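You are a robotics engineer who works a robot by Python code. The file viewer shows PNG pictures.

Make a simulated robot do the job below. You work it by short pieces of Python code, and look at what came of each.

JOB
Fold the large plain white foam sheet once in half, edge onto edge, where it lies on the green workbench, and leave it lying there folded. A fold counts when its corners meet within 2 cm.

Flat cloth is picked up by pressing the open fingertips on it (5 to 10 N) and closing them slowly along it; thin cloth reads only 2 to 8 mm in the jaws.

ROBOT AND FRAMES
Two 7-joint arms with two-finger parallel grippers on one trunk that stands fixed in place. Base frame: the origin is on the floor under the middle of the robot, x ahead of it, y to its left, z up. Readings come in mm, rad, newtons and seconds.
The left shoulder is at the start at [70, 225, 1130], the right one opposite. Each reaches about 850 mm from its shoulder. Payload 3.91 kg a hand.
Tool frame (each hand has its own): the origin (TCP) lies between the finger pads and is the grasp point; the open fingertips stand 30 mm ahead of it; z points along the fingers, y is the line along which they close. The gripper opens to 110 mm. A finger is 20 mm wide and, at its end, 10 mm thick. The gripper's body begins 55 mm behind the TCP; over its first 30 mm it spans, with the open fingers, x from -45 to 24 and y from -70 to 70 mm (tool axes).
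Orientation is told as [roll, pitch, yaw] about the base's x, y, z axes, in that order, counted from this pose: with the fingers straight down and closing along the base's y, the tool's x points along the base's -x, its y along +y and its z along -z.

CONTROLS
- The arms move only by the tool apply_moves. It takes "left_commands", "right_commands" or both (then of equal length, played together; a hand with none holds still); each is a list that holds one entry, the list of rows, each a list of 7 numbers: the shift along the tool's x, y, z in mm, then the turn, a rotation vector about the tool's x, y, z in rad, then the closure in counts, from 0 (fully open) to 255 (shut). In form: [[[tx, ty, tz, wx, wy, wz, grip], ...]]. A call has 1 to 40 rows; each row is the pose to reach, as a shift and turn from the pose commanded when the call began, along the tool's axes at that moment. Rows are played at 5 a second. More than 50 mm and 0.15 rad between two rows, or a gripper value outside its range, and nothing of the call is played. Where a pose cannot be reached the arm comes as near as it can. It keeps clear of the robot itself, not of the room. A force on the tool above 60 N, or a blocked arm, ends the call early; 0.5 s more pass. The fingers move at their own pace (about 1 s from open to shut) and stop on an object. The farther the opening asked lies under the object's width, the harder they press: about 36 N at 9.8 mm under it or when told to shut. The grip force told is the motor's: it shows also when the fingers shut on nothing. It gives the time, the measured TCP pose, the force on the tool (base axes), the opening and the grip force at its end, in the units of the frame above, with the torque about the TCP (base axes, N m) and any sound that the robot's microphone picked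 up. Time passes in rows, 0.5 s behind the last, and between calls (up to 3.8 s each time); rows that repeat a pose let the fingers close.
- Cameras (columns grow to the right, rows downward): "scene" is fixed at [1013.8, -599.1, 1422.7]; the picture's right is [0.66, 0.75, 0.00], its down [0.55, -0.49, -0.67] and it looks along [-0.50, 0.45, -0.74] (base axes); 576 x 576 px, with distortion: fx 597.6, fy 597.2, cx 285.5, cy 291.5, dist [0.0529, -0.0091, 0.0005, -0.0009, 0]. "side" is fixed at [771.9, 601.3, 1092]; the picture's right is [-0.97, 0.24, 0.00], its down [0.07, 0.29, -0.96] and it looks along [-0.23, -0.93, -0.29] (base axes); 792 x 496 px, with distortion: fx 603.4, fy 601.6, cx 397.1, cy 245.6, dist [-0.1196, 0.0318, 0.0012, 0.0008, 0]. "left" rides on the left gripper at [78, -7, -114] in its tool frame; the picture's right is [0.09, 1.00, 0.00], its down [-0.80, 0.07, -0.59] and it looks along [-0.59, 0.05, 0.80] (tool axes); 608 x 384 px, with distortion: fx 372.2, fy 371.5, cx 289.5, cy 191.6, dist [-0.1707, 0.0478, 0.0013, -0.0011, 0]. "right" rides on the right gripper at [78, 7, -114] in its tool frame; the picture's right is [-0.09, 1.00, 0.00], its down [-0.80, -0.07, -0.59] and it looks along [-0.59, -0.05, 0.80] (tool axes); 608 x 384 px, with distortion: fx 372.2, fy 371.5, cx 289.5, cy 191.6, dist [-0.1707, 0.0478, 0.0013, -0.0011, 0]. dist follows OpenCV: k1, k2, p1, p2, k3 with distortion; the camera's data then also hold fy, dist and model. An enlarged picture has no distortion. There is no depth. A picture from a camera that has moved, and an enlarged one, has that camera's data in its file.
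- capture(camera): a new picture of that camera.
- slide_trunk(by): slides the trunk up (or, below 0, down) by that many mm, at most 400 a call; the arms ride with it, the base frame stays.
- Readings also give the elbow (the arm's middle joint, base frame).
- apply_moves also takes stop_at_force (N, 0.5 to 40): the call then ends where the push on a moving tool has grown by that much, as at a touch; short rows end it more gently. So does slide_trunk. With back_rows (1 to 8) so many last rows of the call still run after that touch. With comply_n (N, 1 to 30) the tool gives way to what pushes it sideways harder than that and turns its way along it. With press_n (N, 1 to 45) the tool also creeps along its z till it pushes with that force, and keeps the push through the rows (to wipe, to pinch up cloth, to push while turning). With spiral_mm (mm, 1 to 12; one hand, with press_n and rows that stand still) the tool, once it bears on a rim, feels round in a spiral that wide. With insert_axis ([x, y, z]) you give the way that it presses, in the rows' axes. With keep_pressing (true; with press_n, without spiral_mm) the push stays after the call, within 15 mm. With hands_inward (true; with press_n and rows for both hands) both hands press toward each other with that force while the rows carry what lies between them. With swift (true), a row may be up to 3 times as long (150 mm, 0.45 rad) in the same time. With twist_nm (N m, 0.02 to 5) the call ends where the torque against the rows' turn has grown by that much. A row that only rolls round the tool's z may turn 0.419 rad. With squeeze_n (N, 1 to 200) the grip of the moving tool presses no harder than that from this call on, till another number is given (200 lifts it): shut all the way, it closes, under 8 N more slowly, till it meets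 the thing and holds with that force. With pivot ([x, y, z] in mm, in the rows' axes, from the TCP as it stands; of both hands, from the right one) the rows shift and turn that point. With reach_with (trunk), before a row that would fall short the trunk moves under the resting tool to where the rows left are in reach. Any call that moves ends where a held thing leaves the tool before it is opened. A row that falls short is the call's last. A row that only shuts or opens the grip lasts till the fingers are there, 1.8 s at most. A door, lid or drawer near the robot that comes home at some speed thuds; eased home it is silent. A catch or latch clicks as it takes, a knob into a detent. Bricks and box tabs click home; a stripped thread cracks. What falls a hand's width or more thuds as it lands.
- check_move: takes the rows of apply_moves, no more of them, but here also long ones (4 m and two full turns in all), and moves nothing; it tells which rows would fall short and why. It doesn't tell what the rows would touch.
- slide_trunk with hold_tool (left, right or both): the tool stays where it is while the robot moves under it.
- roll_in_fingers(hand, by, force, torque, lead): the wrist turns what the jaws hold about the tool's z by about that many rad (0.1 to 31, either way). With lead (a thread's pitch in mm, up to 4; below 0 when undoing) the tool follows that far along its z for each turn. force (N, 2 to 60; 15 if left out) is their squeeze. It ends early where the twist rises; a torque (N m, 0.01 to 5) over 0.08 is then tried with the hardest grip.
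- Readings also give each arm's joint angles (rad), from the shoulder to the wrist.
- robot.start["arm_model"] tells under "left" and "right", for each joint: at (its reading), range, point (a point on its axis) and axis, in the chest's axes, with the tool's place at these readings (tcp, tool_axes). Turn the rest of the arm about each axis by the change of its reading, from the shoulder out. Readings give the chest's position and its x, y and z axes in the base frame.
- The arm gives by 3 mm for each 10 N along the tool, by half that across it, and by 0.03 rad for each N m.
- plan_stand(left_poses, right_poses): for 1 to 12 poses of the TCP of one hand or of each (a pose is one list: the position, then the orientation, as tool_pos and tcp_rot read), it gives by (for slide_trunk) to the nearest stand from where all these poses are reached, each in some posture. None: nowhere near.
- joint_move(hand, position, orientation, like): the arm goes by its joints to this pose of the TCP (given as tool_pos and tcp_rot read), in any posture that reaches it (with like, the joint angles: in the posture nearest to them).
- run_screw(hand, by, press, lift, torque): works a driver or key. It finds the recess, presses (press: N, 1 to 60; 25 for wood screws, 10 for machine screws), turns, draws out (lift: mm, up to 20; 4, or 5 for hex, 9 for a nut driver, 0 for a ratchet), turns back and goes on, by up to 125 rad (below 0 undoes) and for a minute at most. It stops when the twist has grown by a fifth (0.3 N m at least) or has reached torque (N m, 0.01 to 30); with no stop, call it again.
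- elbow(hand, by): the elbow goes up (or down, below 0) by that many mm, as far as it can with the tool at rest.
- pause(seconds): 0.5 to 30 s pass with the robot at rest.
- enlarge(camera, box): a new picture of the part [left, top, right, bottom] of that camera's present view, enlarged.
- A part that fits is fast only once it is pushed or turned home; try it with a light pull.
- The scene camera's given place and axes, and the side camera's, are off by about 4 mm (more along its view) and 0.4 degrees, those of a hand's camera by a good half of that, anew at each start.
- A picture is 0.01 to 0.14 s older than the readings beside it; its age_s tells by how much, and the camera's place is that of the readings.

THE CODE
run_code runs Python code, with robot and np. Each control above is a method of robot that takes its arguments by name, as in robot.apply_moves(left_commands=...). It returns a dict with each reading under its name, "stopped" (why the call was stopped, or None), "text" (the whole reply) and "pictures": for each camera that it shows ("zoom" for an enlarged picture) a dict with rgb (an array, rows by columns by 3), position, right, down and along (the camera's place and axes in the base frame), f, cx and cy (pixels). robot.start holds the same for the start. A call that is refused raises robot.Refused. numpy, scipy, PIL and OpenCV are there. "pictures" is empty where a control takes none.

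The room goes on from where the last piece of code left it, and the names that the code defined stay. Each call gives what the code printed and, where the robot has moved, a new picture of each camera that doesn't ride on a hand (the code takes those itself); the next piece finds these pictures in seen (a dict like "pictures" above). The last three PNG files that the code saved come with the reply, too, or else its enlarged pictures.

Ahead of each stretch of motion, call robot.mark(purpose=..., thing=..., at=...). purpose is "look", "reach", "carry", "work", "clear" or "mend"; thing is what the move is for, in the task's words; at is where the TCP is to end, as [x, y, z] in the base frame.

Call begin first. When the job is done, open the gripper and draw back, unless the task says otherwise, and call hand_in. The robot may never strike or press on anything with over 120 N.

Request:
begin()

```text
The code runs in /workdir/runs/start0.
t: 0.0
left_tool_pos: [547.8, 50.6, 989.9]
left_tcp_rot: [0.001, 0.001, 0.0]
left_ft_force: [0.7, -0.6, -0.2]
left_torque: [-0.03, 0.02, 0.04]
left_gripper_width: 110.0
left_grip_force: 0.0
left_joint angles: [2.058, 0.176, -1.936, 1.272, -1.461, 0.532, 2.609]
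left_elbow: [338.8, 257.8, 1263.3]
right_tool_pos: [443.2, -369.3, 951.1]
right_tcp_rot: [-0.002, 0.002, 0.0]
right_ft_force: [0.6, 0.4, 0.6]
right_torque: [-0.02, -0.01, -0.02]
right_gripper_width: 109.7
right_grip_force: 0.0
right_joint angles: [-0.494, 2.175, 0.449, 1.888, -1.271, 0.452, 2.239]
right_elbow: [169.5, -467.9, 1279.6]
trunk travel left (down, up): [-625.0, 315.0]
chest position: [5.8, -2.0, 1129.5]
chest axes: [[1.0, -0.0002, -0.0042], [0.0002, 1.0, 0.0015], [0.0042, -0.0015, 1.0]]
at 0 s; pictures: scene, side
```

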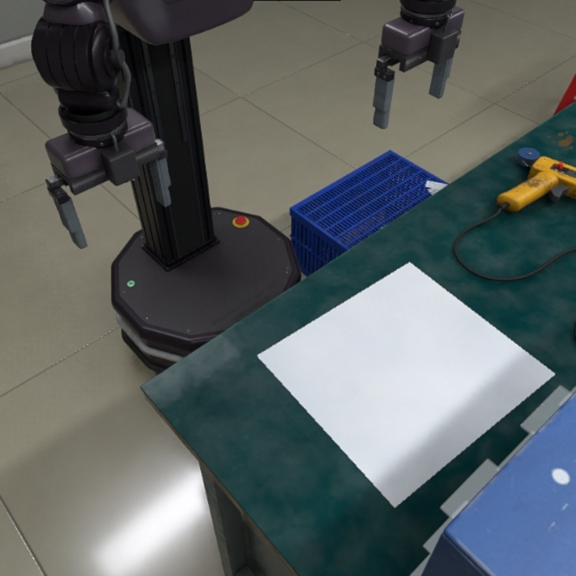

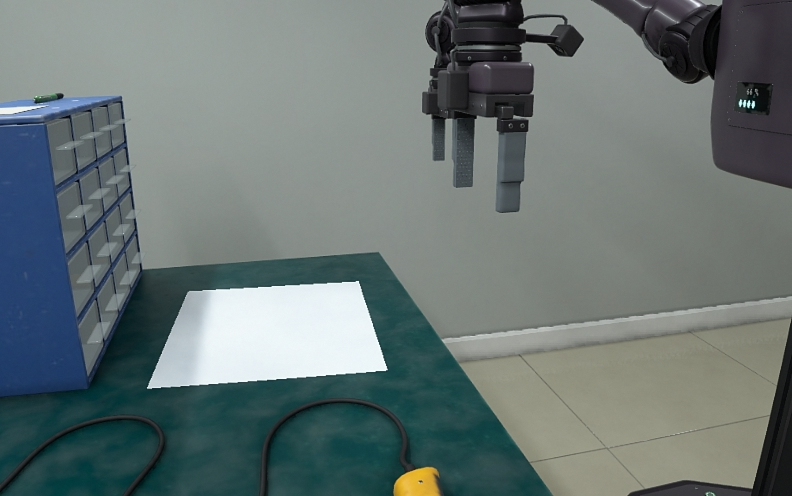

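```python
import numpy as np, cv2
from PIL import Image
print(robot.start.keys())
print(robot.start['text'])
for k,v in robot.start['pictures'].items():
    print(k,{a:(b if a!='rgb' else b.shape) for a,b in v.items()})
print(robot.start['arm_model'])
z1=robot.enlarge(camera='scene',box=[240,240,576,576])
Image.fromarray(z1['pictures']['zoom']['rgb']).save('z1.png')
z2=robot.enlarge(camera='side',box=[120,230,420,420])
Image.fromarray(z2['pictures']['zoom']['rgb']).save('z2.png')
print({a:(b if a!='rgb' else b.shape) for a,b in z1['pictures']['zoom'].items()})
print({a:(b if a!='rgb' else b.shape) for a,b in z2['pictures']['zoom'].items()})
```

```text
dict_keys(['stopped', 'text', 't', 'left_tool_pos', 'left_tcp_rot', 'left_ft_force', 'left_torque', 'left_gripper_width', 'left_grip_force', 'left_joint angles', 'left_elbow', 'right_tool_pos', 'right_tcp_rot', 'right_ft_force', 'right_torque', 'right_gripper_width', 'right_grip_force', 'right_joint angles', 'right_elbow', 'trunk travel left (down, up)', 'chest position', 'chest axes', 'pictures', 'arm_model'])
t: 0.0
left_tool_pos: [547.8, 50.6, 989.9]
left_tcp_rot: [0.001, 0.001, 0.0]
left_ft_force: [0.7, -0.6, -0.2]
left_torque: [-0.03, 0.02, 0.04]
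left_gripper_width: 110.0
left_grip_force: 0.0
left_joint angles: [2.058, 0.176, -1.936, 1.272, -1.461, 0.532, 2.609]
left_elbow: [338.8, 257.8, 1263.3]
right_tool_pos: [443.2, -369.3, 951.1]
right_tcp_rot: [-0.002, 0.002, 0.0]
right_ft_force: [0.6, 0.4, 0.6]
right_torque: [-0.02, -0.01, -0.02]
right_gripper_width: 109.7
right_grip_force: 0.0
right_joint angles: [-0.494, 2.175, 0.449, 1.888, -1.271, 0.452, 2.239]
right_elbow: [169.5, -467.9, 1279.6]
trunk travel left (down, up): [-625.0, 315.0]
chest position: [5.8, -2.0, 1129.5]
chest axes: [[1.0, -0.0002, -0.0042], [0.0002, 1.0, 0.0015], [0.0042, -0.0015, 1.0]]
scene {'position': array([1013.8, -599.1, 1422.7]), 'right': array([0.6627, 0.7489, 0.    ]), 'down': array([ 0.5534, -0.4897, -0.6737]), 'along': array([-0.5046,  0.4465, -0.739 ]), 'f': 597.6, 'cx': 285.5, 'cy': 291.5, 'fy': 597.2, 'dist': array([ 0.0529, -0.0091,  0.0005, -0.0009,  0.    ]), 'model': 'radial', 'age_s': 0.114, 'rgb': (576, 576, 3)}
right {'position': array([ 365.2, -363.4, 1065.8]), 'right': array([ 8.850e-02,  9.961e-01, -1.000e-04]), 'down': array([ 0.8017, -0.0712,  0.5935]), 'along': array([ 0.5912, -0.0525, -0.8049]), 'f': 372.2, 'cx': 289.5, 'cy': 191.6, 'fy': 371.5, 'dist': array([-0.1707,  0.0478,  0.0013, -0.0011,  0.    ]), 'model': 'radial', 'age_s': 0.108, 'rgb': (384, 608, 3)}
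left {'position': array([ 469.2,   41.4, 1103.9]), 'right': array([-0.0865,  0.9962,  0.0023]), 'down': array([0.8015, 0.0682, 0.5941]), 'along': array([ 0.5917,  0.0532, -0.8043]), 'f': 372.2, 'cx': 289.5, 'cy': 191.6, 'fy': 371.5, 'dist': array([-0.1707,  0.0478,  0.0013, -0.0011,  0.    ]), 'model': 'radial', 'age_s': 0.11, 'rgb': (384, 608, 3)}
side {'position': array([ 771.9,  601.3, 1092. ]), 'right': array([-0.9714,  0.2375,  0.    ]), 'down': array([ 0.0697,  0.2851, -0.956 ]), 'along': array([-0.227 , -0.9286, -0.2935]), 'f': 603.4, 'cx': 397.1, 'cy': 245.6, 'fy': 601.6, 'dist': array([-0.1196,  0.0318,  0.0012,  0.0008,  0.    ]), 'model': 'radial', 'age_s': 0.112, 'rgb': (496, 792, 3)}
{'left': {'at': [2.05687, 0.17645, -1.93522, 1.27269, -1.46049, 0.53233, 2.60857], 'range': [[-1.15192, 2.96706], [-0.40143, 2.56563], [-2.56563, 2.56563], [0.03491, 2.51327], [-1.46608, 1.46608], [-2.00713, 2.00713], [-3.00197, 3.00197]], 'point': [[65.2, 156.7, 0.2], [65.2, 226.7, 0.1], [143.4, 242.6, 41.8], [332.0, 261.2, 134.4], [504.6, 34.0, 119.2], [537.9, 53.2, 54.8], [538.3, 53.1, -0.2]], 'axis': [[0.0, -1.0, 0.0015], [-0.4709, 0.0013, 0.8822], [-0.8685, -0.1762, -0.4634], [0.3848, 0.3497, -0.8542], [-0.7384, -0.4387, -0.5122], [-0.5081, 0.8613, -0.0052], [-0.0073, 0.0017, 1.0]], 'slides': [False, False, False, False, False, False, False], 'tcp': [539.2, 52.9, -135.2], 'tool_axes': [[-1.0, 0.0001, -0.0073], [0.0001, 1.0, -0.0017], [0.0073, -0.0017, -1.0]]}, 'right': {'at': [-0.49358, 2.17451, 0.44768, 1.88792, -1.27095, 0.45274, 2.23908], 'range': [[-1.15192, 2.96706], [-0.40143, 2.56563], [-2.56563, 2.56563], [0.03491, 2.51327], [-1.46608, 1.46608], [-2.00713, 2.00713], [-3.00197, 3.00197]], 'point': [[65.2, -153.3, 0.7], [65.2, -223.3, 0.8], [89.2, -297.3, 46.0], [164.5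, -465.1, 149.3], [412.7, -339.6, 83.9], [433.5, -365.5, 16.7], [433.9, -365.7, -38.3]], 'axis': [[0.0, -1.0, 0.0015], [-0.8827, 0.0007, 0.47], [0.2668, -0.8225, 0.5023], [-0.0334, 0.513, 0.8577], [0.5538, -0.7049, 0.4432], [0.785, 0.6195, 0.0044], [0.0074, -0.0024, -1.0]], 'slides': [False, False, False, False, False, False, False], 'tcp': [434.9, -366.0, -173.3], 'tool_axes': [[-1.0, 0.0002, -0.0074], [0.0002, 1.0, -0.0024], [0.0074, -0.0024, -1.0]]}}
{'position': array([1013.8, -599.1, 1422.7]), 'right': array([0.6627, 0.7489, 0.    ]), 'down': array([ 0.5534, -0.4897, -0.6737]), 'along': array([-0.5046,  0.4465, -0.739 ]), 'f': 1034.2, 'cx': 78.5, 'cy': 89.1, 'age_s': 0.114, 'rgb': (576, 576, 3)}
{'position': array([ 771.9,  601.3, 1092. ]), 'right': array([-0.9714,  0.2375,  0.    ]), 'down': array([ 0.0697,  0.2851, -0.956 ]), 'along': array([-0.227 , -0.9286, -0.2935]), 'f': 1524.8, 'cx': 729.5, 'cy': 40.8, 'age_s': 0.112, 'rgb': (498, 792, 3)}
at 0 s; pictures: z1.png, z2.png
```

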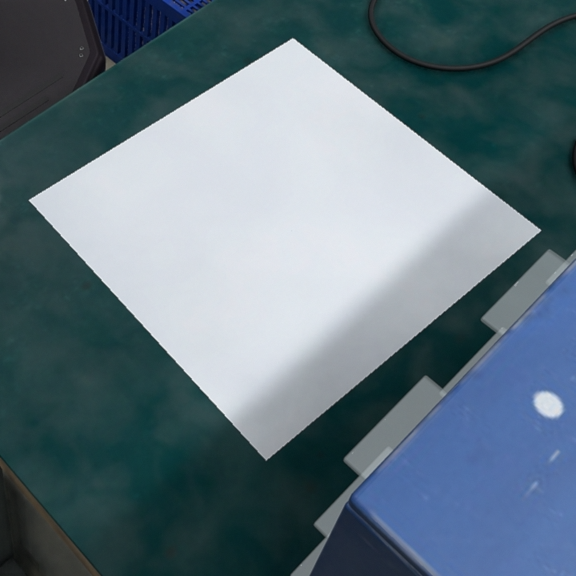

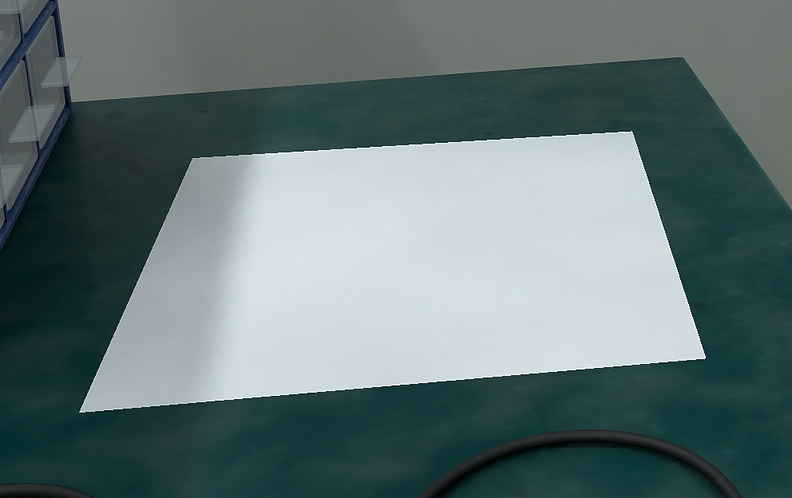

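```python
def ray(p,uv):
    u,v=uv
    if 'dist' in p and p.get('dist') is not None:
        K=np.array([[p['f'],0,p['cx']],[0,p.get('fy',p['f']),p['cy']],[0,0,1]])
        x,y=cv2.undistortPointsIter(np.array([[[u,v]]],float),K,np.array(p['dist'],float),None,None,(3,100,1e-9))[0,0]
    else:
        x=(u-p['cx'])/p['f']; y=(v-p['cy'])/p.get('fy',p['f'])
    d=np.array(p['right'])*x+np.array(p['down'])*y+np.array(p['along'])
    return np.array(p['position'],float), d/np.linalg.norm(d)
def tri(*rs):
    A=np.zeros((3,3));b=np.zeros(3)
    for o,d in rs:
        M=np.eye(3)-np.outer(d,d);A+=M;b+=M@o
    X=np.linalg.solve(A,b)
    return X,[np.linalg.norm(np.cross(X-o,d)) for o,d in rs]
def onz(p,uv,z):
    o,d=ray(p,uv);return o+d*(z-o[2])/d[2]
def proj(p,X):
    X=np.array(X,float)-p['position']
    c=np.array([X@p['right'],X@p['down'],X@p['along']])
    K=np.array([[p['f'],0,p['cx']],[0,p.get('fy',p['f']),p['cy']],[0,0,1]])
    D=np.array(p['dist'],float) if p.get('dist') is not None else np.zeros(5)
    return cv2.projectPoints(c.reshape(1,3),np.zeros(3),np.zeros(3),K,D)[0][0,0]
np.set_printoptions(precision=1,suppress=True)
a=z1['pictures']['zoom'];b=z2['pictures']['zoom']
pairs={'near-right':((28.5,201),(632.5,131)),'near-left':((293,38),(706,358)),'far-left':((541,231),(79.5,412)),'far-right':((267,460.5),(192,158))}
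for k,(u,v) in pairs.items():
    print(k,tri(ray(a,u),ray(b,v)))
S=robot.start['pictures']
print('bench corner',tri(ray(S['scene'],(141,387)),ray(S['side'],(379,252))))
print('cab top corner',tri(ray(S['scene'],(446,530)),ray(S['side'],(122,96))))
Image.fromarray(S['left']['rgb']).save('l.png');Image.fromarray(S['right']['rgb']).save('r.png')
```

```text
near-right (array([ 616.4, -302.6,  749.7]), [np.float64(1.8675101349926826), np.float64(1.8675101349928898)])
near-left (array([636.5,  -2.5, 750.7]), [np.float64(1.4347301758060012), np.float64(1.4347301758059723)])
far-left (array([905.6, -21.9, 750.4]), [np.float64(1.2591824620896035), np.float64(1.2591824620898295)])
far-right (array([ 885.6, -320.2,  750.3]), [np.float64(1.3318342575833968), np.float64(1.331834257583429)])
bench corner (array([ 552. , -448.7,  748.7]), [np.float64(2.4851369702389787), np.float64(2.485136970239035)])
cab top corner (array([ 971.2, -430.9, 1048.2]), [np.float64(1.5898666806305588), np.float64(1.5898666806307182)])
at 0 s; pictures: l.png, r.png
```

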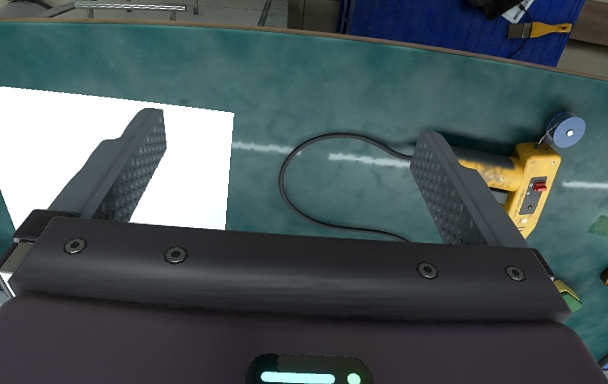

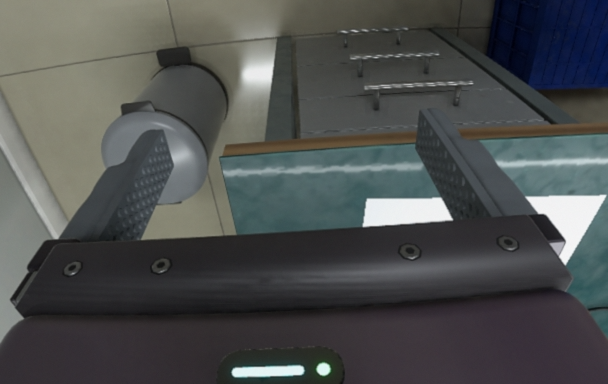

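```python
z3=robot.enlarge(camera='side',box=[320,335,420,398])
Image.fromarray(z3['pictures']['zoom']['rgb']).save('z3.png')
g=a['rgb'].astype(float).mean(2)
# top-down rectified, contrast-enhanced view
NR=np.array([616.4,-302.6,750]);NL=np.array([636.5,-2.5,750]);FL=np.array([905.6,-21.9,750]);FR=np.array([885.6,-320.2,750])
def rect(p,src):
    H=cv2.getPerspectiveTransform(np.float32(src),np.float32([[620,560],[20,560],[20,20],[620,20]]))
    return cv2.warpPerspective(p['rgb'],H,(640,580))
outs=[]
for p,i in ((a,0),(b,1)):
    r=rect(p,[pairs[k][i] for k in ('near-right','near-left','far-left','far-right')]).astype(float).mean(2)
    d=cv2.GaussianBlur(r,(0,0),3)-cv2.GaussianBlur(r,(0,0),25)
    outs.append(np.clip(128+d*40,0,255).astype(np.uint8))
Image.fromarray(np.hstack(outs)).save('enh.png')
print(onz(S['side'],(87,388),750),onz(S['side'],(142,270),750))
print('bench edge',onz(S['scene'],(300,280),750),onz(S['scene'],(560,113),750))
print('cable',onz(S['side'],(340,400),753),onz(S['side'],(405,465),753))
```

```text
[972.1 -36.7 750. ] [ 973.2 -446.   750. ]
bench edge [ 551.3 -159.8  750. ] [556.3 559.6 750. ]
cable [699.1  51.3 753. ] [659.8 171.8 753. ]
at 0 s; pictures: z3.png, enh.png
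```

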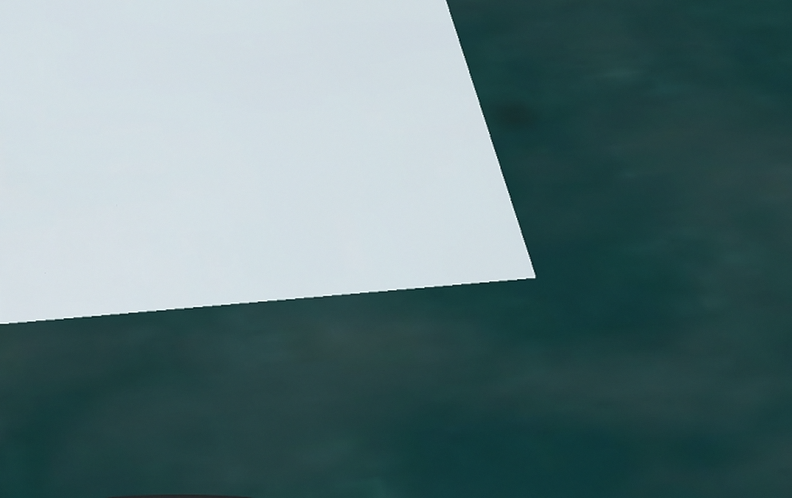

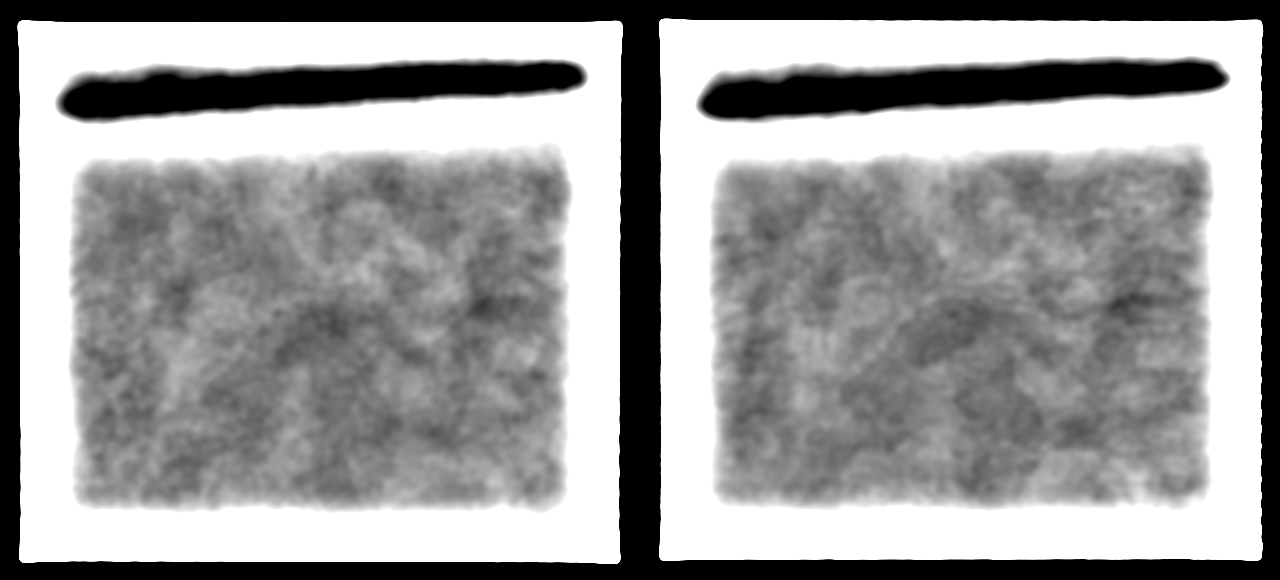

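```python
from scipy.spatial.transform import Rotation as Rot
from scipy.optimize import least_squares
R0=np.diag([-1.,1,-1])
def rpy2R(r): return Rot.from_euler('xyz',r).as_matrix()@R0
def R2rpy(R): return Rot.from_matrix(R@R0.T).as_euler('xyz')
def Rz(a): return Rot.from_euler('z',a,degrees=True).as_matrix()
def Ry(a): return Rot.from_euler('y',a,degrees=True).as_matrix()
def Rx(a): return Rot.from_euler('x',a,degrees=True).as_matrix()
def Rtool(tilt,az,flip=True):
    # fingers lean forward by tilt toward azimuth az; flip: camera on the upper side
    return Rz(az)@Ry(-tilt)@(Rz(180) if flip else np.eye(3))@R0
AM=robot.start['arm_model']
CH=np.array(robot.start['chest position']);CA=np.array(robot.start['chest axes']).T
def fk(h,q,dz=0,full=False):
    m=AM[h];R=np.eye(3);t=np.zeros(3);pts=[]
    for i in range(7):
        p=np.array(m['point'][i]);ax=np.array(m['axis'][i]);ax=ax/np.linalg.norm(ax)
        pts.append(R@p+t)
        Ri=Rot.from_rotvec(ax*(q[i]-m['at'][i])).as_matrix()
        t=R@(p-Ri@p)+t;R=R@Ri
    P=CA@(R@np.array(m['tcp'])+t)+CH+[0,0,dz]
    RR=CA@R@np.array(m['tool_axes']).T
    if full: return P,RR,[CA@x+CH+[0,0,dz] for x in pts]
    return P,RR
for h in AM: print(h,fk(h,robot.start[h+'_joint angles'])[0])
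def ik(h,P,R,dz,q0,reg=0.5,margin=0.03):
    rg=np.array(AM[h]['range']);q0=np.clip(q0,rg[:,0]+margin+1e-4,rg[:,1]-margin-1e-4)
    def f(q):
        p,r=fk(h,q,dz)
        return np.r_[p-P,300*Rot.from_matrix(r@R.T).as_rotvec(),reg*(q-q0)]
    s=least_squares(f,q0,bounds=(rg[:,0]+margin,rg[:,1]-margin),max_nfev=80)
    return s.x,np.linalg.norm(s.fun[:3]),np.linalg.norm(s.fun[3:6])/300
def tcp_from_tip(tip,R):
    # tip: lowest edge of the fingertips (middle between the fingers)
    x=R[:,0];s=-1 if x[2]>0 else 1
    if abs(x[2])<1e-3:s=0
    return np.array(tip,float)-30*R[:,2]-s*10*x
for h,y,az in (('left',-50,-18),('right',-290,-4)):
  for tilt in (35,45,50,55,60):
    out=[]
    for x in (820,835,850,865,880,895):
        R=Rtool(tilt,az);P=tcp_from_tip([x,y,758],R)
        pose=list(P)+list(R2rpy(R))
        try:
            r=robot.plan_stand(**{h+'_poses':[pose]})
            out.append((x,r.get('by')))
        except robot.Refused as e: out.append((x,str(e)))
    print(h,tilt,out)
print(r)
```

```text
left [544.8  51.3 992.5]
right [ 440.2 -367.6  954.1]
left 35 [(820, None), (835, None), (850, None), (865, None), (880, None), (895, None)]
left 45 [(820, None), (835, None), (850, None), (865, None), (880, None), (895, None)]
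left 50 [(820, None), (835, None), (850, None), (865, None), (880, None), (895, None)]
left 55 [(820, -200.0), (835, None), (850, None), (865, None), (880, None), (895, None)]
left 60 [(820, -200.0), (835, None), (850, None), (865, None), (880, None), (895, None)]
right 35 [(820, None), (835, None), (850, None), (865, None), (880, None), (895, None)]
right 45 [(820, -200.0), (835, -200.0), (850, None), (865, None), (880, None), (895, None)]
right 50 [(820, -200.0), (835, -200.0), (850, -200.0), (865, None), (880, None), (895, None)]
right 55 [(820, -200.0), (835, -200.0), (850, -200.0), (865, -200.0), (880, None), (895, None)]
right 60 [(820, -200.0), (835, -200.0), (850, -200.0), (865, -200.0), (880, None), (895, None)]
{'stopped': None, 'text': 'by: None', 'by': None, 'pictures': {}}
at 0 s; pictures: scene, side
```

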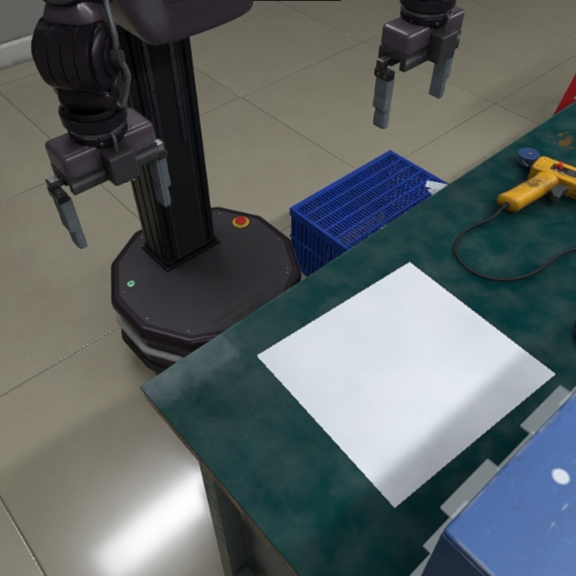

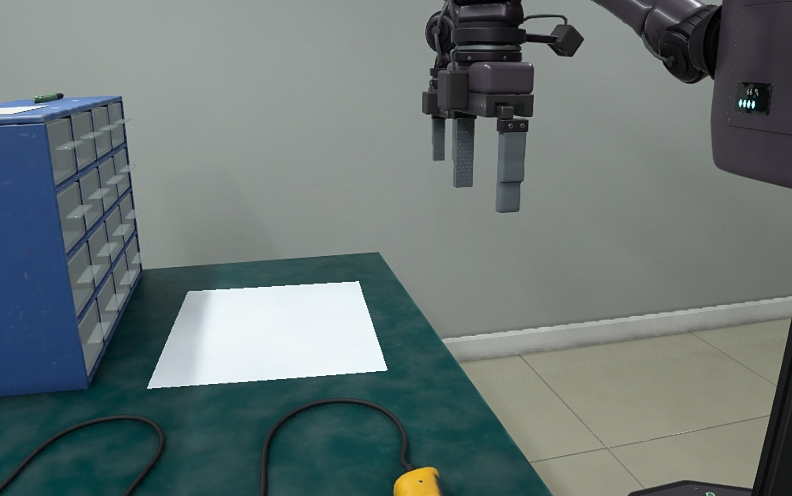

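```python
from scipy.optimize import minimize
rng=np.random.default_rng(0)
def maxreach(h,y,tilt,az,dz,z=758):
    R=Rtool(tilt,az);rg=np.array(AM[h]['range']);best=None
    for k in range(4):
        q0=np.array([1.5,0.3,rng.uniform(-2,2),0.4,0,0.3,rng.uniform(-2,2)])
        P=tcp_from_tip([1000,y,z],R)
        def f(q):
            p,r=fk(h,q,dz);e=p-P
            return np.r_[0.05*e[0],e[1:],300*Rot.from_matrix(r@R.T).as_rotvec()]
        s=least_squares(f,q0,bounds=(rg[:,0]+.02,rg[:,1]-.02),max_nfev=60)
        if best is None or s.cost<best.cost:best=s
    return 1000+best.fun[0]/0.05,best.x
import time
t0=time.time()
for h,y,az in (('left',-45,-18),('right',-295,-4),('right',-45,12)):
    for tilt in (0,30,45,55,62):
        dz=(758+220*np.cos(np.radians(tilt))+10*np.sin(np.radians(tilt)))-1130
        x,q=maxreach(h,y,tilt,az,dz)
        print(h,y,tilt,round(dz),round(x),np.round(q,2).tolist())
print(time.time()-t0)
```

```text
left -45 0 -152 628 [1.1, -0.38, -0.38, 0.8, 0.45, -1.96, 2.91]
left -45 30 -176 762 [1.71, -0.37, 2.55, 0.18, 0.8, 0.74, 0.93]
left -45 45 -209 834 [1.5, -0.33, -0.13, 0.12, -0.09, -0.84, -2.98]
left -45 55 -238 856 [1.66, -0.34, 2.55, 0.12, 0.41, 0.44, 0.7]
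left -45 62 -260 878 [1.5, -0.31, -0.16, 0.12, -0.07, -0.54, -2.98]
right -295 0 -152 728 [1.5, 0.09, -0.0, 0.12, 0.14, -1.63, 2.98]
right -295 30 -176 829 [1.51, 0.12, -0.06, 0.12, -0.18, -1.1, -2.98]
right -295 45 -209 877 [1.51, 0.07, 0.13, 0.12, 0.12, -0.84, 2.96]
right -295 55 -238 903 [1.51, 0.07, 0.13, 0.12, 0.08, -0.66, 2.98]
right -295 62 -260 919 [1.51, 0.07, 0.16, 0.11, 0.08, -0.54, 2.96]
right -45 0 -152 660 [1.21, -0.26, -0.43, 0.64, 0.88, -1.98, 2.49]
right -45 30 -176 811 [1.5, -0.27, 0.05, 0.12, 0.2, -1.1, 2.97]
right -45 45 -209 860 [1.5, -0.25, 0.09, 0.12, 0.15, -0.83, 2.98]
right -45 55 -238 887 [1.51, -0.24, 0.11, 0.12, 0.11, -0.66, 2.98]
right -45 62 -260 902 [1.51, -0.2, -0.16, 0.12, -0.09, -0.54, -2.97]
27.515482902526855
at 0 s; pictures: none, as the robot has not moved
```

```python
t0=time.time()
def ok(h,tip,tilt,az):
    R=Rtool(tilt,az);P=tcp_from_tip(tip,R)
    return robot.plan_stand(**{h+'_poses':[list(P)+list(R2rpy(R))]}).get('by')
for h,y,az,tilt,z in (('left',-40,-18,55,765),('left',-40,-18,62,765),('left',-40,-18,48,765),('left',-40,-8,55,765),('left',-40,-28,55,765),('right',-300,-4,55,765),('right',-40,12,55,765)):
    lo,hi=790,910;by=None
    for i in range(5):
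        m=(lo+hi)/2;r=ok(h,[m,y,z],tilt,az)
        if r is None: hi=m
        else: lo=m;by=r
    print(h,y,az,tilt,lo,by,round(time.time()-t0))
z4=robot.enlarge(camera='side',box=[380,0,640,230]);Image.fromarray(z4['pictures']['zoom']['rgb']).save('z4.png')
z5=robot.enlarge(camera='scene',box=[10,60,210,260]);Image.fromarray(z5['pictures']['zoom']['rgb']).save('z5.png')
```

```text
left -40 -18 55 823.75 -200.0 1
left -40 -18 62 838.75 -200.0 2
left -40 -18 48 805.0 -200.0 3
left -40 -8 55 820.0 -200.0 4
left -40 -28 55 823.75 -200.0 4
right -300 -4 55 865.0 -200.0 5
right -40 12 55 850.0 -200.0 6
at 0 s; pictures: scene, side, z4.png, z5.png
```

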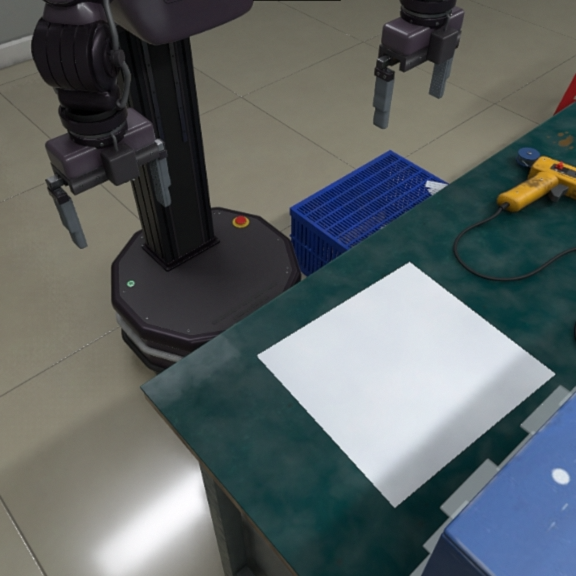

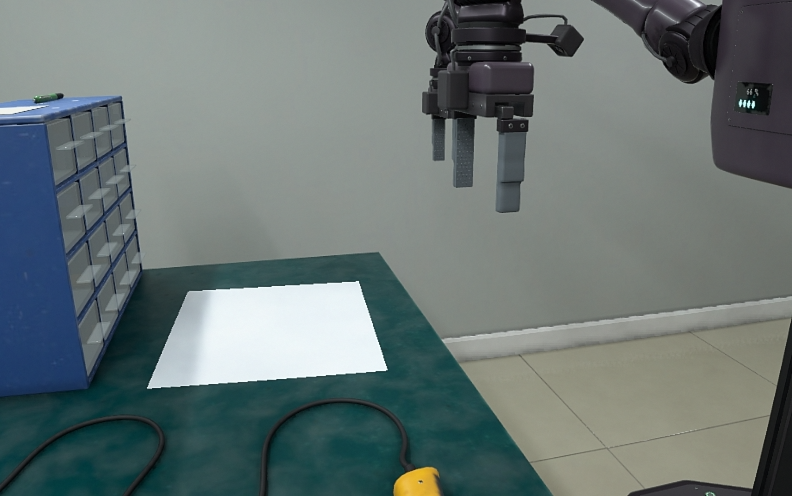

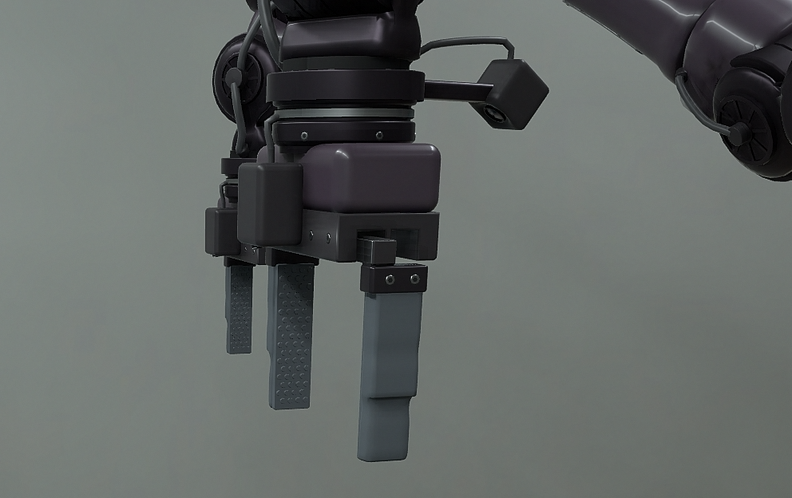

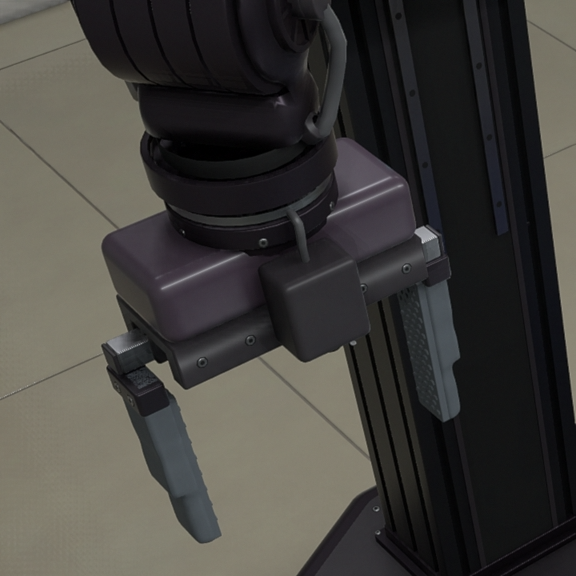

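```python
np.set_printoptions(precision=2,suppress=True)
U=(FR-NR+FL-NL);U/=np.linalg.norm(U);Z=np.array([0,0,1.]);V=np.cross(Z,U)
print(U,V,np.degrees(np.arctan2(U[1],U[0])))
Rp={'left':np.column_stack([V,U,-Z]),'right':np.column_stack([-V,-U,-Z])}
tipL=NL+21*U-12*V;tipR=NR+21*U+12*V
tips={'left':tipL,'right':tipR};print(tips)
def pose(tip,R): return list(np.array(tip)-30*R[:,2])+list(R2rpy(R))
Rf={'left':Rz(-8)@Rot.from_rotvec(-V*np.radians(55)).as_matrix()@Rp['left'],'right':Rz(4)@Rot.from_rotvec(-V*np.radians(52)).as_matrix()@Rp['right']}
fin={'left':np.array([830,-10,790.]),'right':np.array([845,-285,790.])}
for h in tips:
    print(h,'pinch',robot.plan_stand(**{h+'_poses':[pose(tips[h],Rp[h])]})['by'],'final',robot.plan_stand(**{h+'_poses':[pose(fin[h],Rf[h])]})['by'])
print(robot.plan_stand(left_poses=[pose(tipL,Rp['left']),pose(fin['left'],Rf['left'])],right_poses=[pose(tipR,Rp['right']),pose(fin['right'],Rf['right'])])['by'])
for dz in (-120,-170,-210):
  for h in tips:
    for j3 in (-1.9,-1.2,1.2,1.9):
        if (h=='left')!=(j3<0):continue
        q0=np.array([1.6,0.2,j3,0.8,-1.2 if h=='left' else 1.2,0.5,0.5 if h=='left' else -0.5])
        q,e,er=ik(h,tips[h]-30*Rp[h][:,2],Rp[h],dz,q0)
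        q2,e2,er2=ik(h,fin[h]-30*Rf[h][:,2],Rf[h],dz,q)
        print(dz,h,q,round(e,1),round(er,3),'elbow',fk(h,q,dz,True)[2][3].round(),'|',q2,round(e2,1),round(er2,3))
```

```text
[ 1.   -0.07  0.  ] [ 0.07  1.   -0.  ] -3.9320355278685826
{'left': array([656.63, -15.91, 750.  ]), 'right': array([ 638.17, -292.07,  750.  ])}
left pinch None final -200.0
right pinch -100.0 final -200.0
None
-120 left [ 1.78 -0.36 -2.54  0.46 -1.11  0.99  0.92] 12.4 0.04 elbow [ 346.  109. 1051.] | [ 1.78 -0.11 -2.46  0.77 -0.39 -0.02  1.06] 0.0 0.0
-120 left [ 1.78 -0.36 -2.54  0.46 -1.11  0.99  0.92] 12.4 0.04 elbow [ 346.  109. 1051.] | [ 1.78 -0.11 -2.46  0.77 -0.39 -0.02  1.06] 0.0 0.0
-120 right [ 2.   -0.1   2.54  1.01  0.95  0.82  2.24] 0.0 0.0 elbow [ 350. -208. 1119.] | [ 1.84 -0.15  2.5   0.88  0.42 -0.01  2.09] 0.0 0.0
-120 right [ 2.   -0.1   2.54  1.01  0.95  0.82  2.24] 0.0 0.0 elbow [ 350. -208. 1119.] | [ 1.84 -0.15  2.5   0.88  0.42 -0.01  2.09] 0.0 0.0
-170 left [ 1.89 -0.35 -2.54  0.51 -1.14  1.05  0.91] 14.5 0.048 elbow [ 341.  112. 1031.] | [ 1.88 -0.09 -2.44  0.81 -0.44  0.03  1.07] 0.0 0.0
-170 left [ 1.89 -0.35 -2.54  0.51 -1.14  1.05  0.91] 14.5 0.048 elbow [ 341.  112. 1031.] | [ 1.88 -0.09 -2.44  0.81 -0.44  0.03  1.07] 0.0 0.0
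-170 right [ 2.08 -0.08  2.54  0.99  1.03  0.91  2.3 ] 0.0 0.0 elbow [ 341. -213. 1091.] | [ 1.93 -0.17  2.47  0.91  0.48  0.04  2.1 ] 0.0 0.0
-170 right [ 2.08 -0.08  2.54  0.99  1.03  0.91  2.3 ] 0.0 0.0 elbow [ 341. -213. 1091.] | [ 1.93 -0.17  2.47  0.91  0.48  0.04  2.1 ] 0.0 0.0
-210 left [ 1.98 -0.34 -2.54  0.56 -1.16  1.1   0.91] 17.7 0.06 elbow [ 334.  115. 1015.] | [ 1.95 -0.09 -2.42  0.82 -0.48  0.09  1.07] 0.0 0.0
-210 left [ 1.98 -0.34 -2.54  0.56 -1.16  1.1   0.91] 17.7 0.06 elbow [ 334.  115. 1015.] | [ 1.95 -0.09 -2.42  0.82 -0.48  0.09  1.07] 0.0 0.0
-210 right [ 2.12 -0.05  2.54  0.93  1.14  0.98  2.39] 0.0 0.0 elbow [ 335. -221. 1063.] | [ 1.99 -0.17  2.43  0.9   0.55  0.08  2.14] 0.0 0.0
-210 right [ 2.12 -0.05  2.54  0.93  1.14  0.98  2.39] 0.0 0.0 elbow [ 335. -221. 1063.] | [ 1.99 -0.17  2.43  0.9   0.55  0.08  2.14] 0.0 0.0
at 0 s; pictures: scene, side
```

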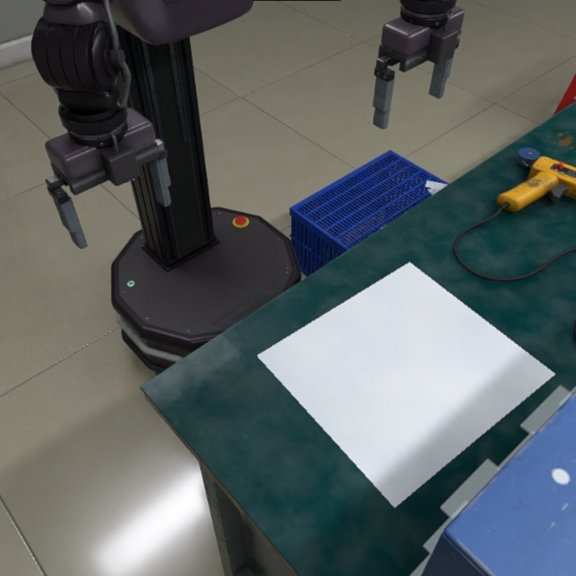

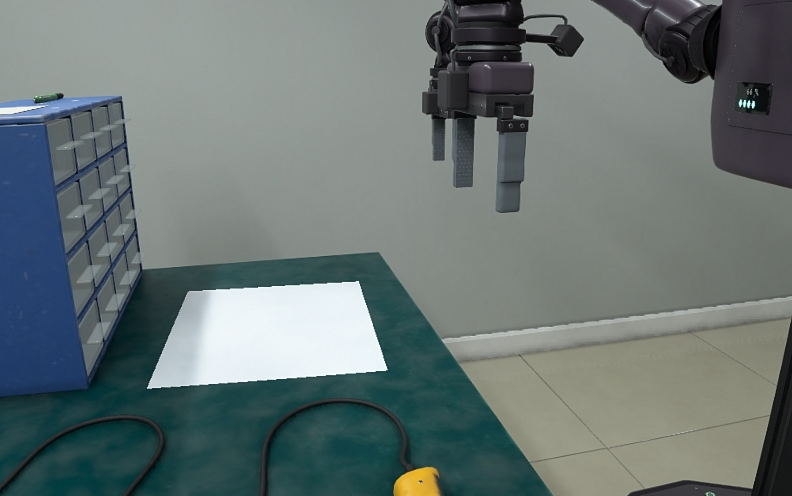

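```python
def rot(ax,deg): return Rot.from_rotvec(np.array(ax)*np.radians(deg)).as_matrix()
def low_edge_tcp(c,R):
    # TCP so that the lowest tip edge (along the closing line) is at c
    x=R[:,0];s=0 if abs(x[2])<0.02 else -np.sign(x[2])
    return np.array(c)-30*R[:,2]-s*10*x
for th in (10,15,20,25,30,35):
    R=rot(U,-th)@Rp['left'];P=low_edge_tcp(NL+21*U-7*V,R)
    by=robot.plan_stand(left_poses=[list(P)+list(R2rpy(R))])['by']
    q,e,er=ik('left',P,R,-170,np.array([1.9,0.,-2.2,0.9,-1.1,0.8,0.9]))
    print(th,R[:,2],by,q,round(e,1),round(er,3))
def far(h,R,y,z,dz,q0):
    q=q0;last=None
    for x in range(810,930,6):
        q,e,er=ik(h,np.array([x,y,z])-30*R[:,2],R,dz,q)
        if e>0.5 or er>0.004:break
        last=(x,q)
    return last
for dz in (-170,-220):
  for th,ph in ((25,45),(25,55),(25,62)):
    R=rot(V,-ph)@rot(U,-th)@Rp['left']
    print('L',dz,th,ph,R[:,2],far('left',R,-10,785,dz,np.array([1.88,-0.09,-2.44,0.81,-0.44,0.03,1.07])))
  for ph in (40,50):
    R=rot(V,-ph)@Rp['right']
    print('R',dz,ph,far('right',R,-285,785,dz,np.array([1.93,-0.17,2.47,0.91,0.48,0.04,2.1])))
```

```text
10 [-0.01 -0.17 -0.98] -100.0 [ 1.88 -0.28 -2.54  0.51 -0.95  1.16  1.02] 1.2 0.004
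15 [-0.02 -0.26 -0.97] -100.0 [ 1.88 -0.2  -2.43  0.57 -0.93  1.1   1.01] 0.0 0.0
20 [-0.02 -0.34 -0.94] -100.0 [ 1.87 -0.12 -2.3   0.61 -0.96  1.04  0.96] 0.0 0.0
25 [-0.03 -0.42 -0.91] -100.0 [ 1.85 -0.04 -2.19  0.65 -0.96  0.99  0.93] 0.0 0.0
30 [-0.03 -0.5  -0.87] -200.0 [ 1.82  0.03 -2.1   0.69 -0.95  0.96  0.9 ] 0.0 0.0
35 [-0.04 -0.57 -0.82] -200.0 [ 1.79  0.1  -2.03  0.73 -0.92  0.94  0.89] 0.0 0.0
L -170 25 45 [ 0.61 -0.47 -0.64] (852, array([ 1.6 , -0.16, -2.53,  0.15, -0.1 ,  0.69,  1.16]))
L -170 25 55 [ 0.71 -0.47 -0.52] (870, array([ 1.61, -0.09, -2.4 ,  0.31, -0.08,  0.44,  0.98]))
L -170 25 62 [ 0.77 -0.48 -0.43] (882, array([ 1.55, -0.1 , -2.41,  0.26,  0.02,  0.34,  0.95]))
R -170 40 (858, array([1.72, 0.05, 2.54, 0.28, 0.59, 0.57, 2.28]))
R -170 50 (888, array([1.7 , 0.01, 2.54, 0.34, 0.42, 0.38, 2.2 ]))
L -220 25 45 [ 0.61 -0.47 -0.64] (852, array([ 1.69, -0.16, -2.51,  0.18, -0.16,  0.74,  1.15]))
L -220 25 55 [ 0.71 -0.47 -0.52] (876, array([ 1.61, -0.16, -2.54,  0.13, -0.03,  0.59,  1.14]))
L -220 25 62 [ 0.77 -0.48 -0.43] (888, array([ 1.58, -0.15, -2.43,  0.14, -0.02,  0.46,  0.99]))
R -220 40 (852, array([1.84, 0.02, 2.54, 0.37, 0.64, 0.6 , 2.27]))
R -220 50 (888, array([1.77, 0.02, 2.54, 0.31, 0.48, 0.45, 2.22]))
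at 0 s; pictures: scene, side
```

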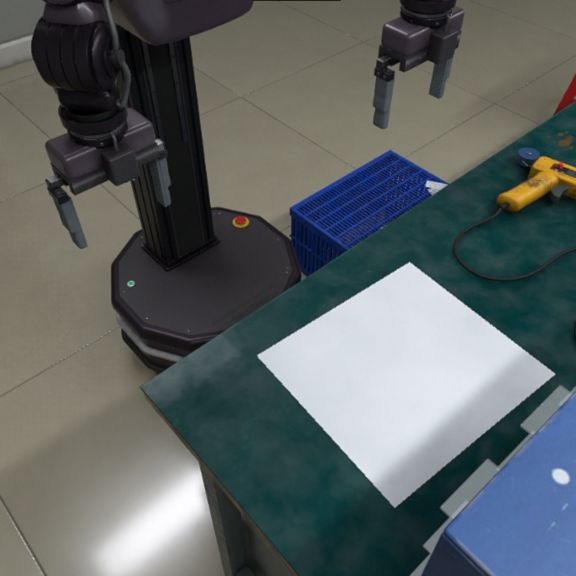

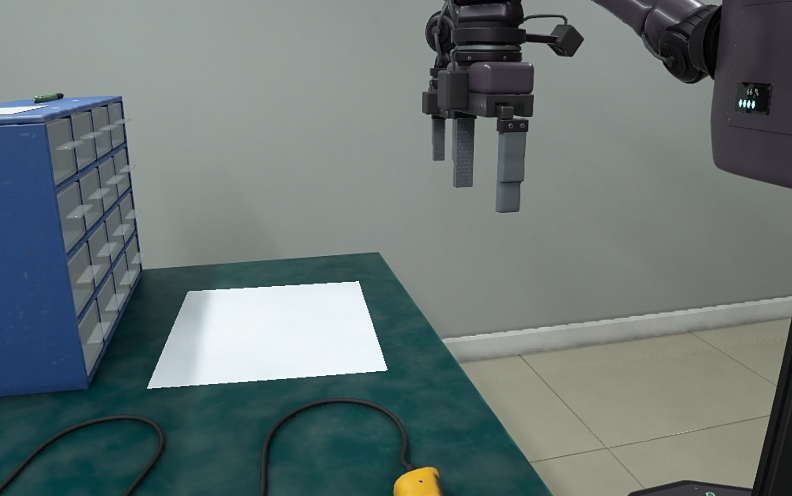

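```python
Rp['left']=rot(U,-20)@np.column_stack([V,U,-Z])
DZ=-180
# contact points: rear finger half on the near edge, 30 mm opening
Pp={'left':low_edge_tcp(NL+22*U-7*V,Rp['left']),'right':low_edge_tcp(NR+22*U+12*V,Rp['right'])}
pre={h:Pp[h]+[0,0,45-DZ] for h in Pp}
print(Pp,pre)
qR,e,er=ik('right',pre['right'],Rp['right'],0,np.array([2.0,0.0,2.3,0.99,1.03,0.91,2.2]),reg=2)
print(qR,e,er)
q0=np.array(robot.start['right_joint angles'])
for s in np.linspace(0,1,11):
    P,R,pts=fk('right',q0+(qR-q0)*s,0,True);print(round(s,1),P.round(),R[:,2],pts[3].round())
state={h:(np.array(robot.start[h+'_tool_pos']),rpy2R(robot.start[h+'_tcp_rot'])) for h in ('left','right')}
def grip(w): return int(round(np.clip(255*(1-w/110),0,255)))
def row(h,P,R,g):
    P0,Rc=state[h]
    return [float(x) for x in list(Rc.T@(np.array(P)-P0))+list(Rot.from_matrix(Rc.T@R).as_rotvec())]+[g]
def ease(n):
    t=np.arange(1,n+1)/n
    return 0.5*t+0.5*(3*t**2-2*t**3)
def line(h,P1,R1,n,w0,w1):
    P0,Rc=state[h];rv=Rot.from_matrix(R1@Rc.T).as_rotvec()
    return [(P0+(P1-P0)*s,Rot.from_rotvec(rv*s).as_matrix()@Rc,grip(w0+(w1-w0)*s)) for s in ease(n)]
pl=line('left',pre['left'],Rp['left'],15,110,30)
print(robot.check_move(left_commands=[[row('left',*p) for p in pl]])['text'])
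```

```text
{'left': array([658.03, -10.13, 781.61]), 'right': array([ 639.17, -292.14,  780.  ])} {'left': array([ 658.03,  -10.13, 1006.61]), 'right': array([ 639.17, -292.14, 1005.  ])}
[ 2.12 -0.03  2.54  0.87  1.2   1.01  2.46] 0.023038717477513206 9.123166260477845e-05
0.0 [ 440. -368.  954.] [ 0. -0. -1.] [ 171. -467. 1277.]
0.1 [ 536. -325. 1155.] [ 0.58  0.39 -0.72] [ 115. -499. 1246.]
0.2 [ 487. -351. 1410.] [ 0.8   0.6  -0.05] [  82. -519. 1194.]
0.3 [ 290. -451. 1586.] [0.53 0.56 0.63] [  80. -526. 1133.]
0.4 [  38. -596. 1580.] [-0.07  0.34  0.94] [ 109. -519. 1078.]
0.5 [-133. -734. 1390.] [-0.66  0.04  0.75] [ 164. -498. 1044.]
0.6 [-129. -812. 1111.] [-0.96 -0.19  0.22] [ 231. -464. 1041.]
0.7 [  49. -796.  878.] [-0.89 -0.29 -0.36] [ 294. -417. 1070.]
0.8 [ 309. -683.  789.] [-0.59 -0.24 -0.77] [ 339. -361. 1127.]
0.9 [ 533. -501.  852.] [-0.25 -0.11 -0.96] [ 355. -296. 1200.]
1.0 [ 639. -292. 1005.] [ 0. -0. -1.] [ 335. -227. 1273.]
every row is in reach
at 0 s; pictures: scene, side
```

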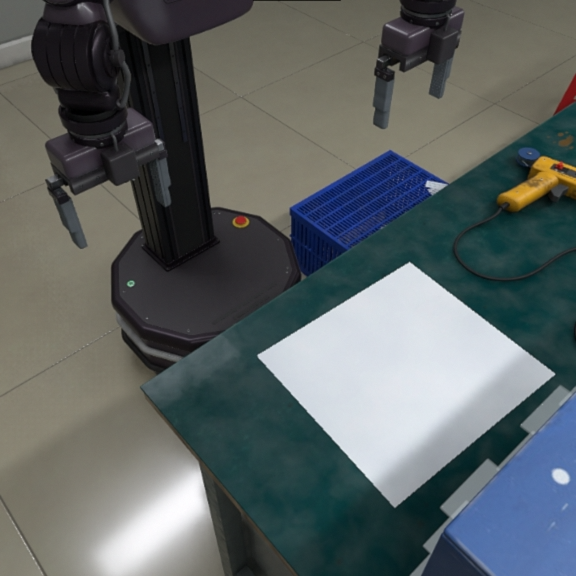

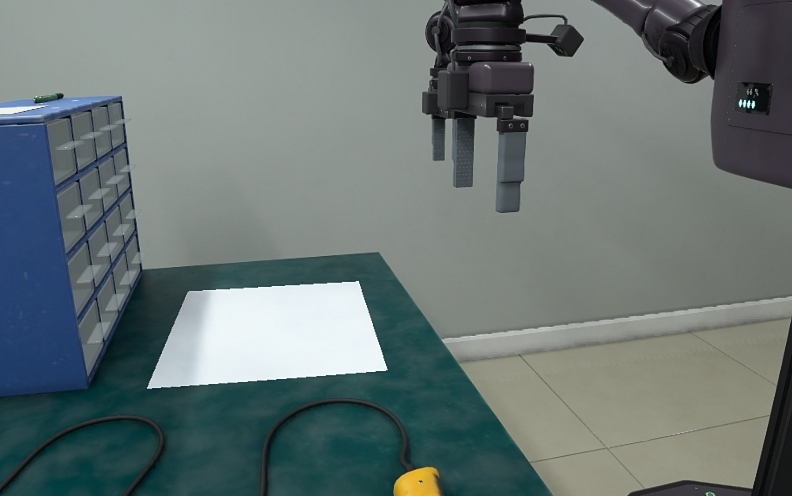

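```python
pr=line('right',pre['right'],Rp['right'],15,110,30)
print(robot.check_move(right_commands=[[row('right',*p) for p in pr]])['text'])
RfR=rot(V,-48)@Rp['right']
PfR=np.array([850,-288,785-DZ])-30*RfR[:,2]
print(robot.check_move(right_commands=[[row('right',*p) for p in pr]+[row('right',Pp['right']+[0,0,-DZ],Rp['right'],200),row('right',PfR,RfR,255)]])['text'])
# all postures that reach the right pre-grasp pose
sols=[]
rg=np.array(AM['right']['range'])
for k in range(40):
    q,e,er=ik('right',pre['right'],Rp['right'],0,rng.uniform(rg[:,0],rg[:,1]),reg=0.3)
    if e<1 and er<0.01: sols.append(q)
for q in sorted(sols,key=lambda q:q[0]): print(q,fk('right',q,0,True)[2][3].round())
```

```text
right hand would fall short: row 11, 12, 13, 14, 15 (row 11: joint 2, 5 at its end (1 is at the shoulder); short by 14.0 mm and 0.087 rad; another posture of the arm reaches the last pose; with reach_with the robot looks for a place from which the rows are in reach)
right hand would fall short: row 11, 12, 13, 14, 15, 16, 17 (row 11: joint 2, 5 at its end (1 is at the shoulder); short by 14.0 mm and 0.087 rad; another posture of the arm reaches the last pose; with reach_with the robot looks for a place from which the rows are in reach)
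[ 2.03 -0.03  2.38  0.72  1.44  0.89  2.66] [ 346. -230. 1251.]
[ 2.05  0.24 -2.49  0.72 -1.44  0.89  0.39] [ 340. -285. 1251.]
[ 2.05  0.24 -2.49  0.72 -1.44  0.89  0.39] [ 340. -285. 1251.]
[ 2.05  0.24 -2.49  0.72 -1.44  0.89  0.39] [ 340. -285. 1251.]
[ 2.06  0.24 -2.51  0.74 -1.41  0.9   0.41] [ 338. -285. 1254.]
[ 2.07  0.24 -2.53  0.75 -1.39  0.92  0.42] [ 337. -285. 1256.]
[ 2.07  0.24 -2.54  0.76 -1.38  0.92  0.43] [ 337. -285. 1257.]
[ 2.07  0.24 -2.54  0.76 -1.38  0.92  0.43] [ 337. -285. 1257.]
[ 2.07  0.24 -2.54  0.76 -1.38  0.92  0.43] [ 337. -285. 1257.]
[ 2.07  0.24 -2.54  0.76 -1.38  0.92  0.43] [ 337. -285. 1257.]
[ 2.07  0.24 -2.54  0.76 -1.38  0.92  0.43] [ 337. -285. 1257.]
[ 2.12 -0.03  2.54  0.87  1.2   1.01  2.46] [ 335. -227. 1273.]
[ 2.12 -0.03  2.54  0.87  1.2   1.01  2.46] [ 335. -227. 1273.]
[ 2.12 -0.03  2.54  0.87  1.2   1.01  2.46] [ 335. -227. 1273.]
[ 2.12 -0.03  2.54  0.87  1.2   1.01  2.46] [ 335. -227. 1273.]
[ 2.12 -0.03  2.54  0.87  1.2   1.01  2.46] [ 335. -227. 1273.]
[ 2.12 -0.03  2.54  0.87  1.2   1.01  2.46] [ 335. -227. 1273.]
at 0 s; pictures: scene, side
```

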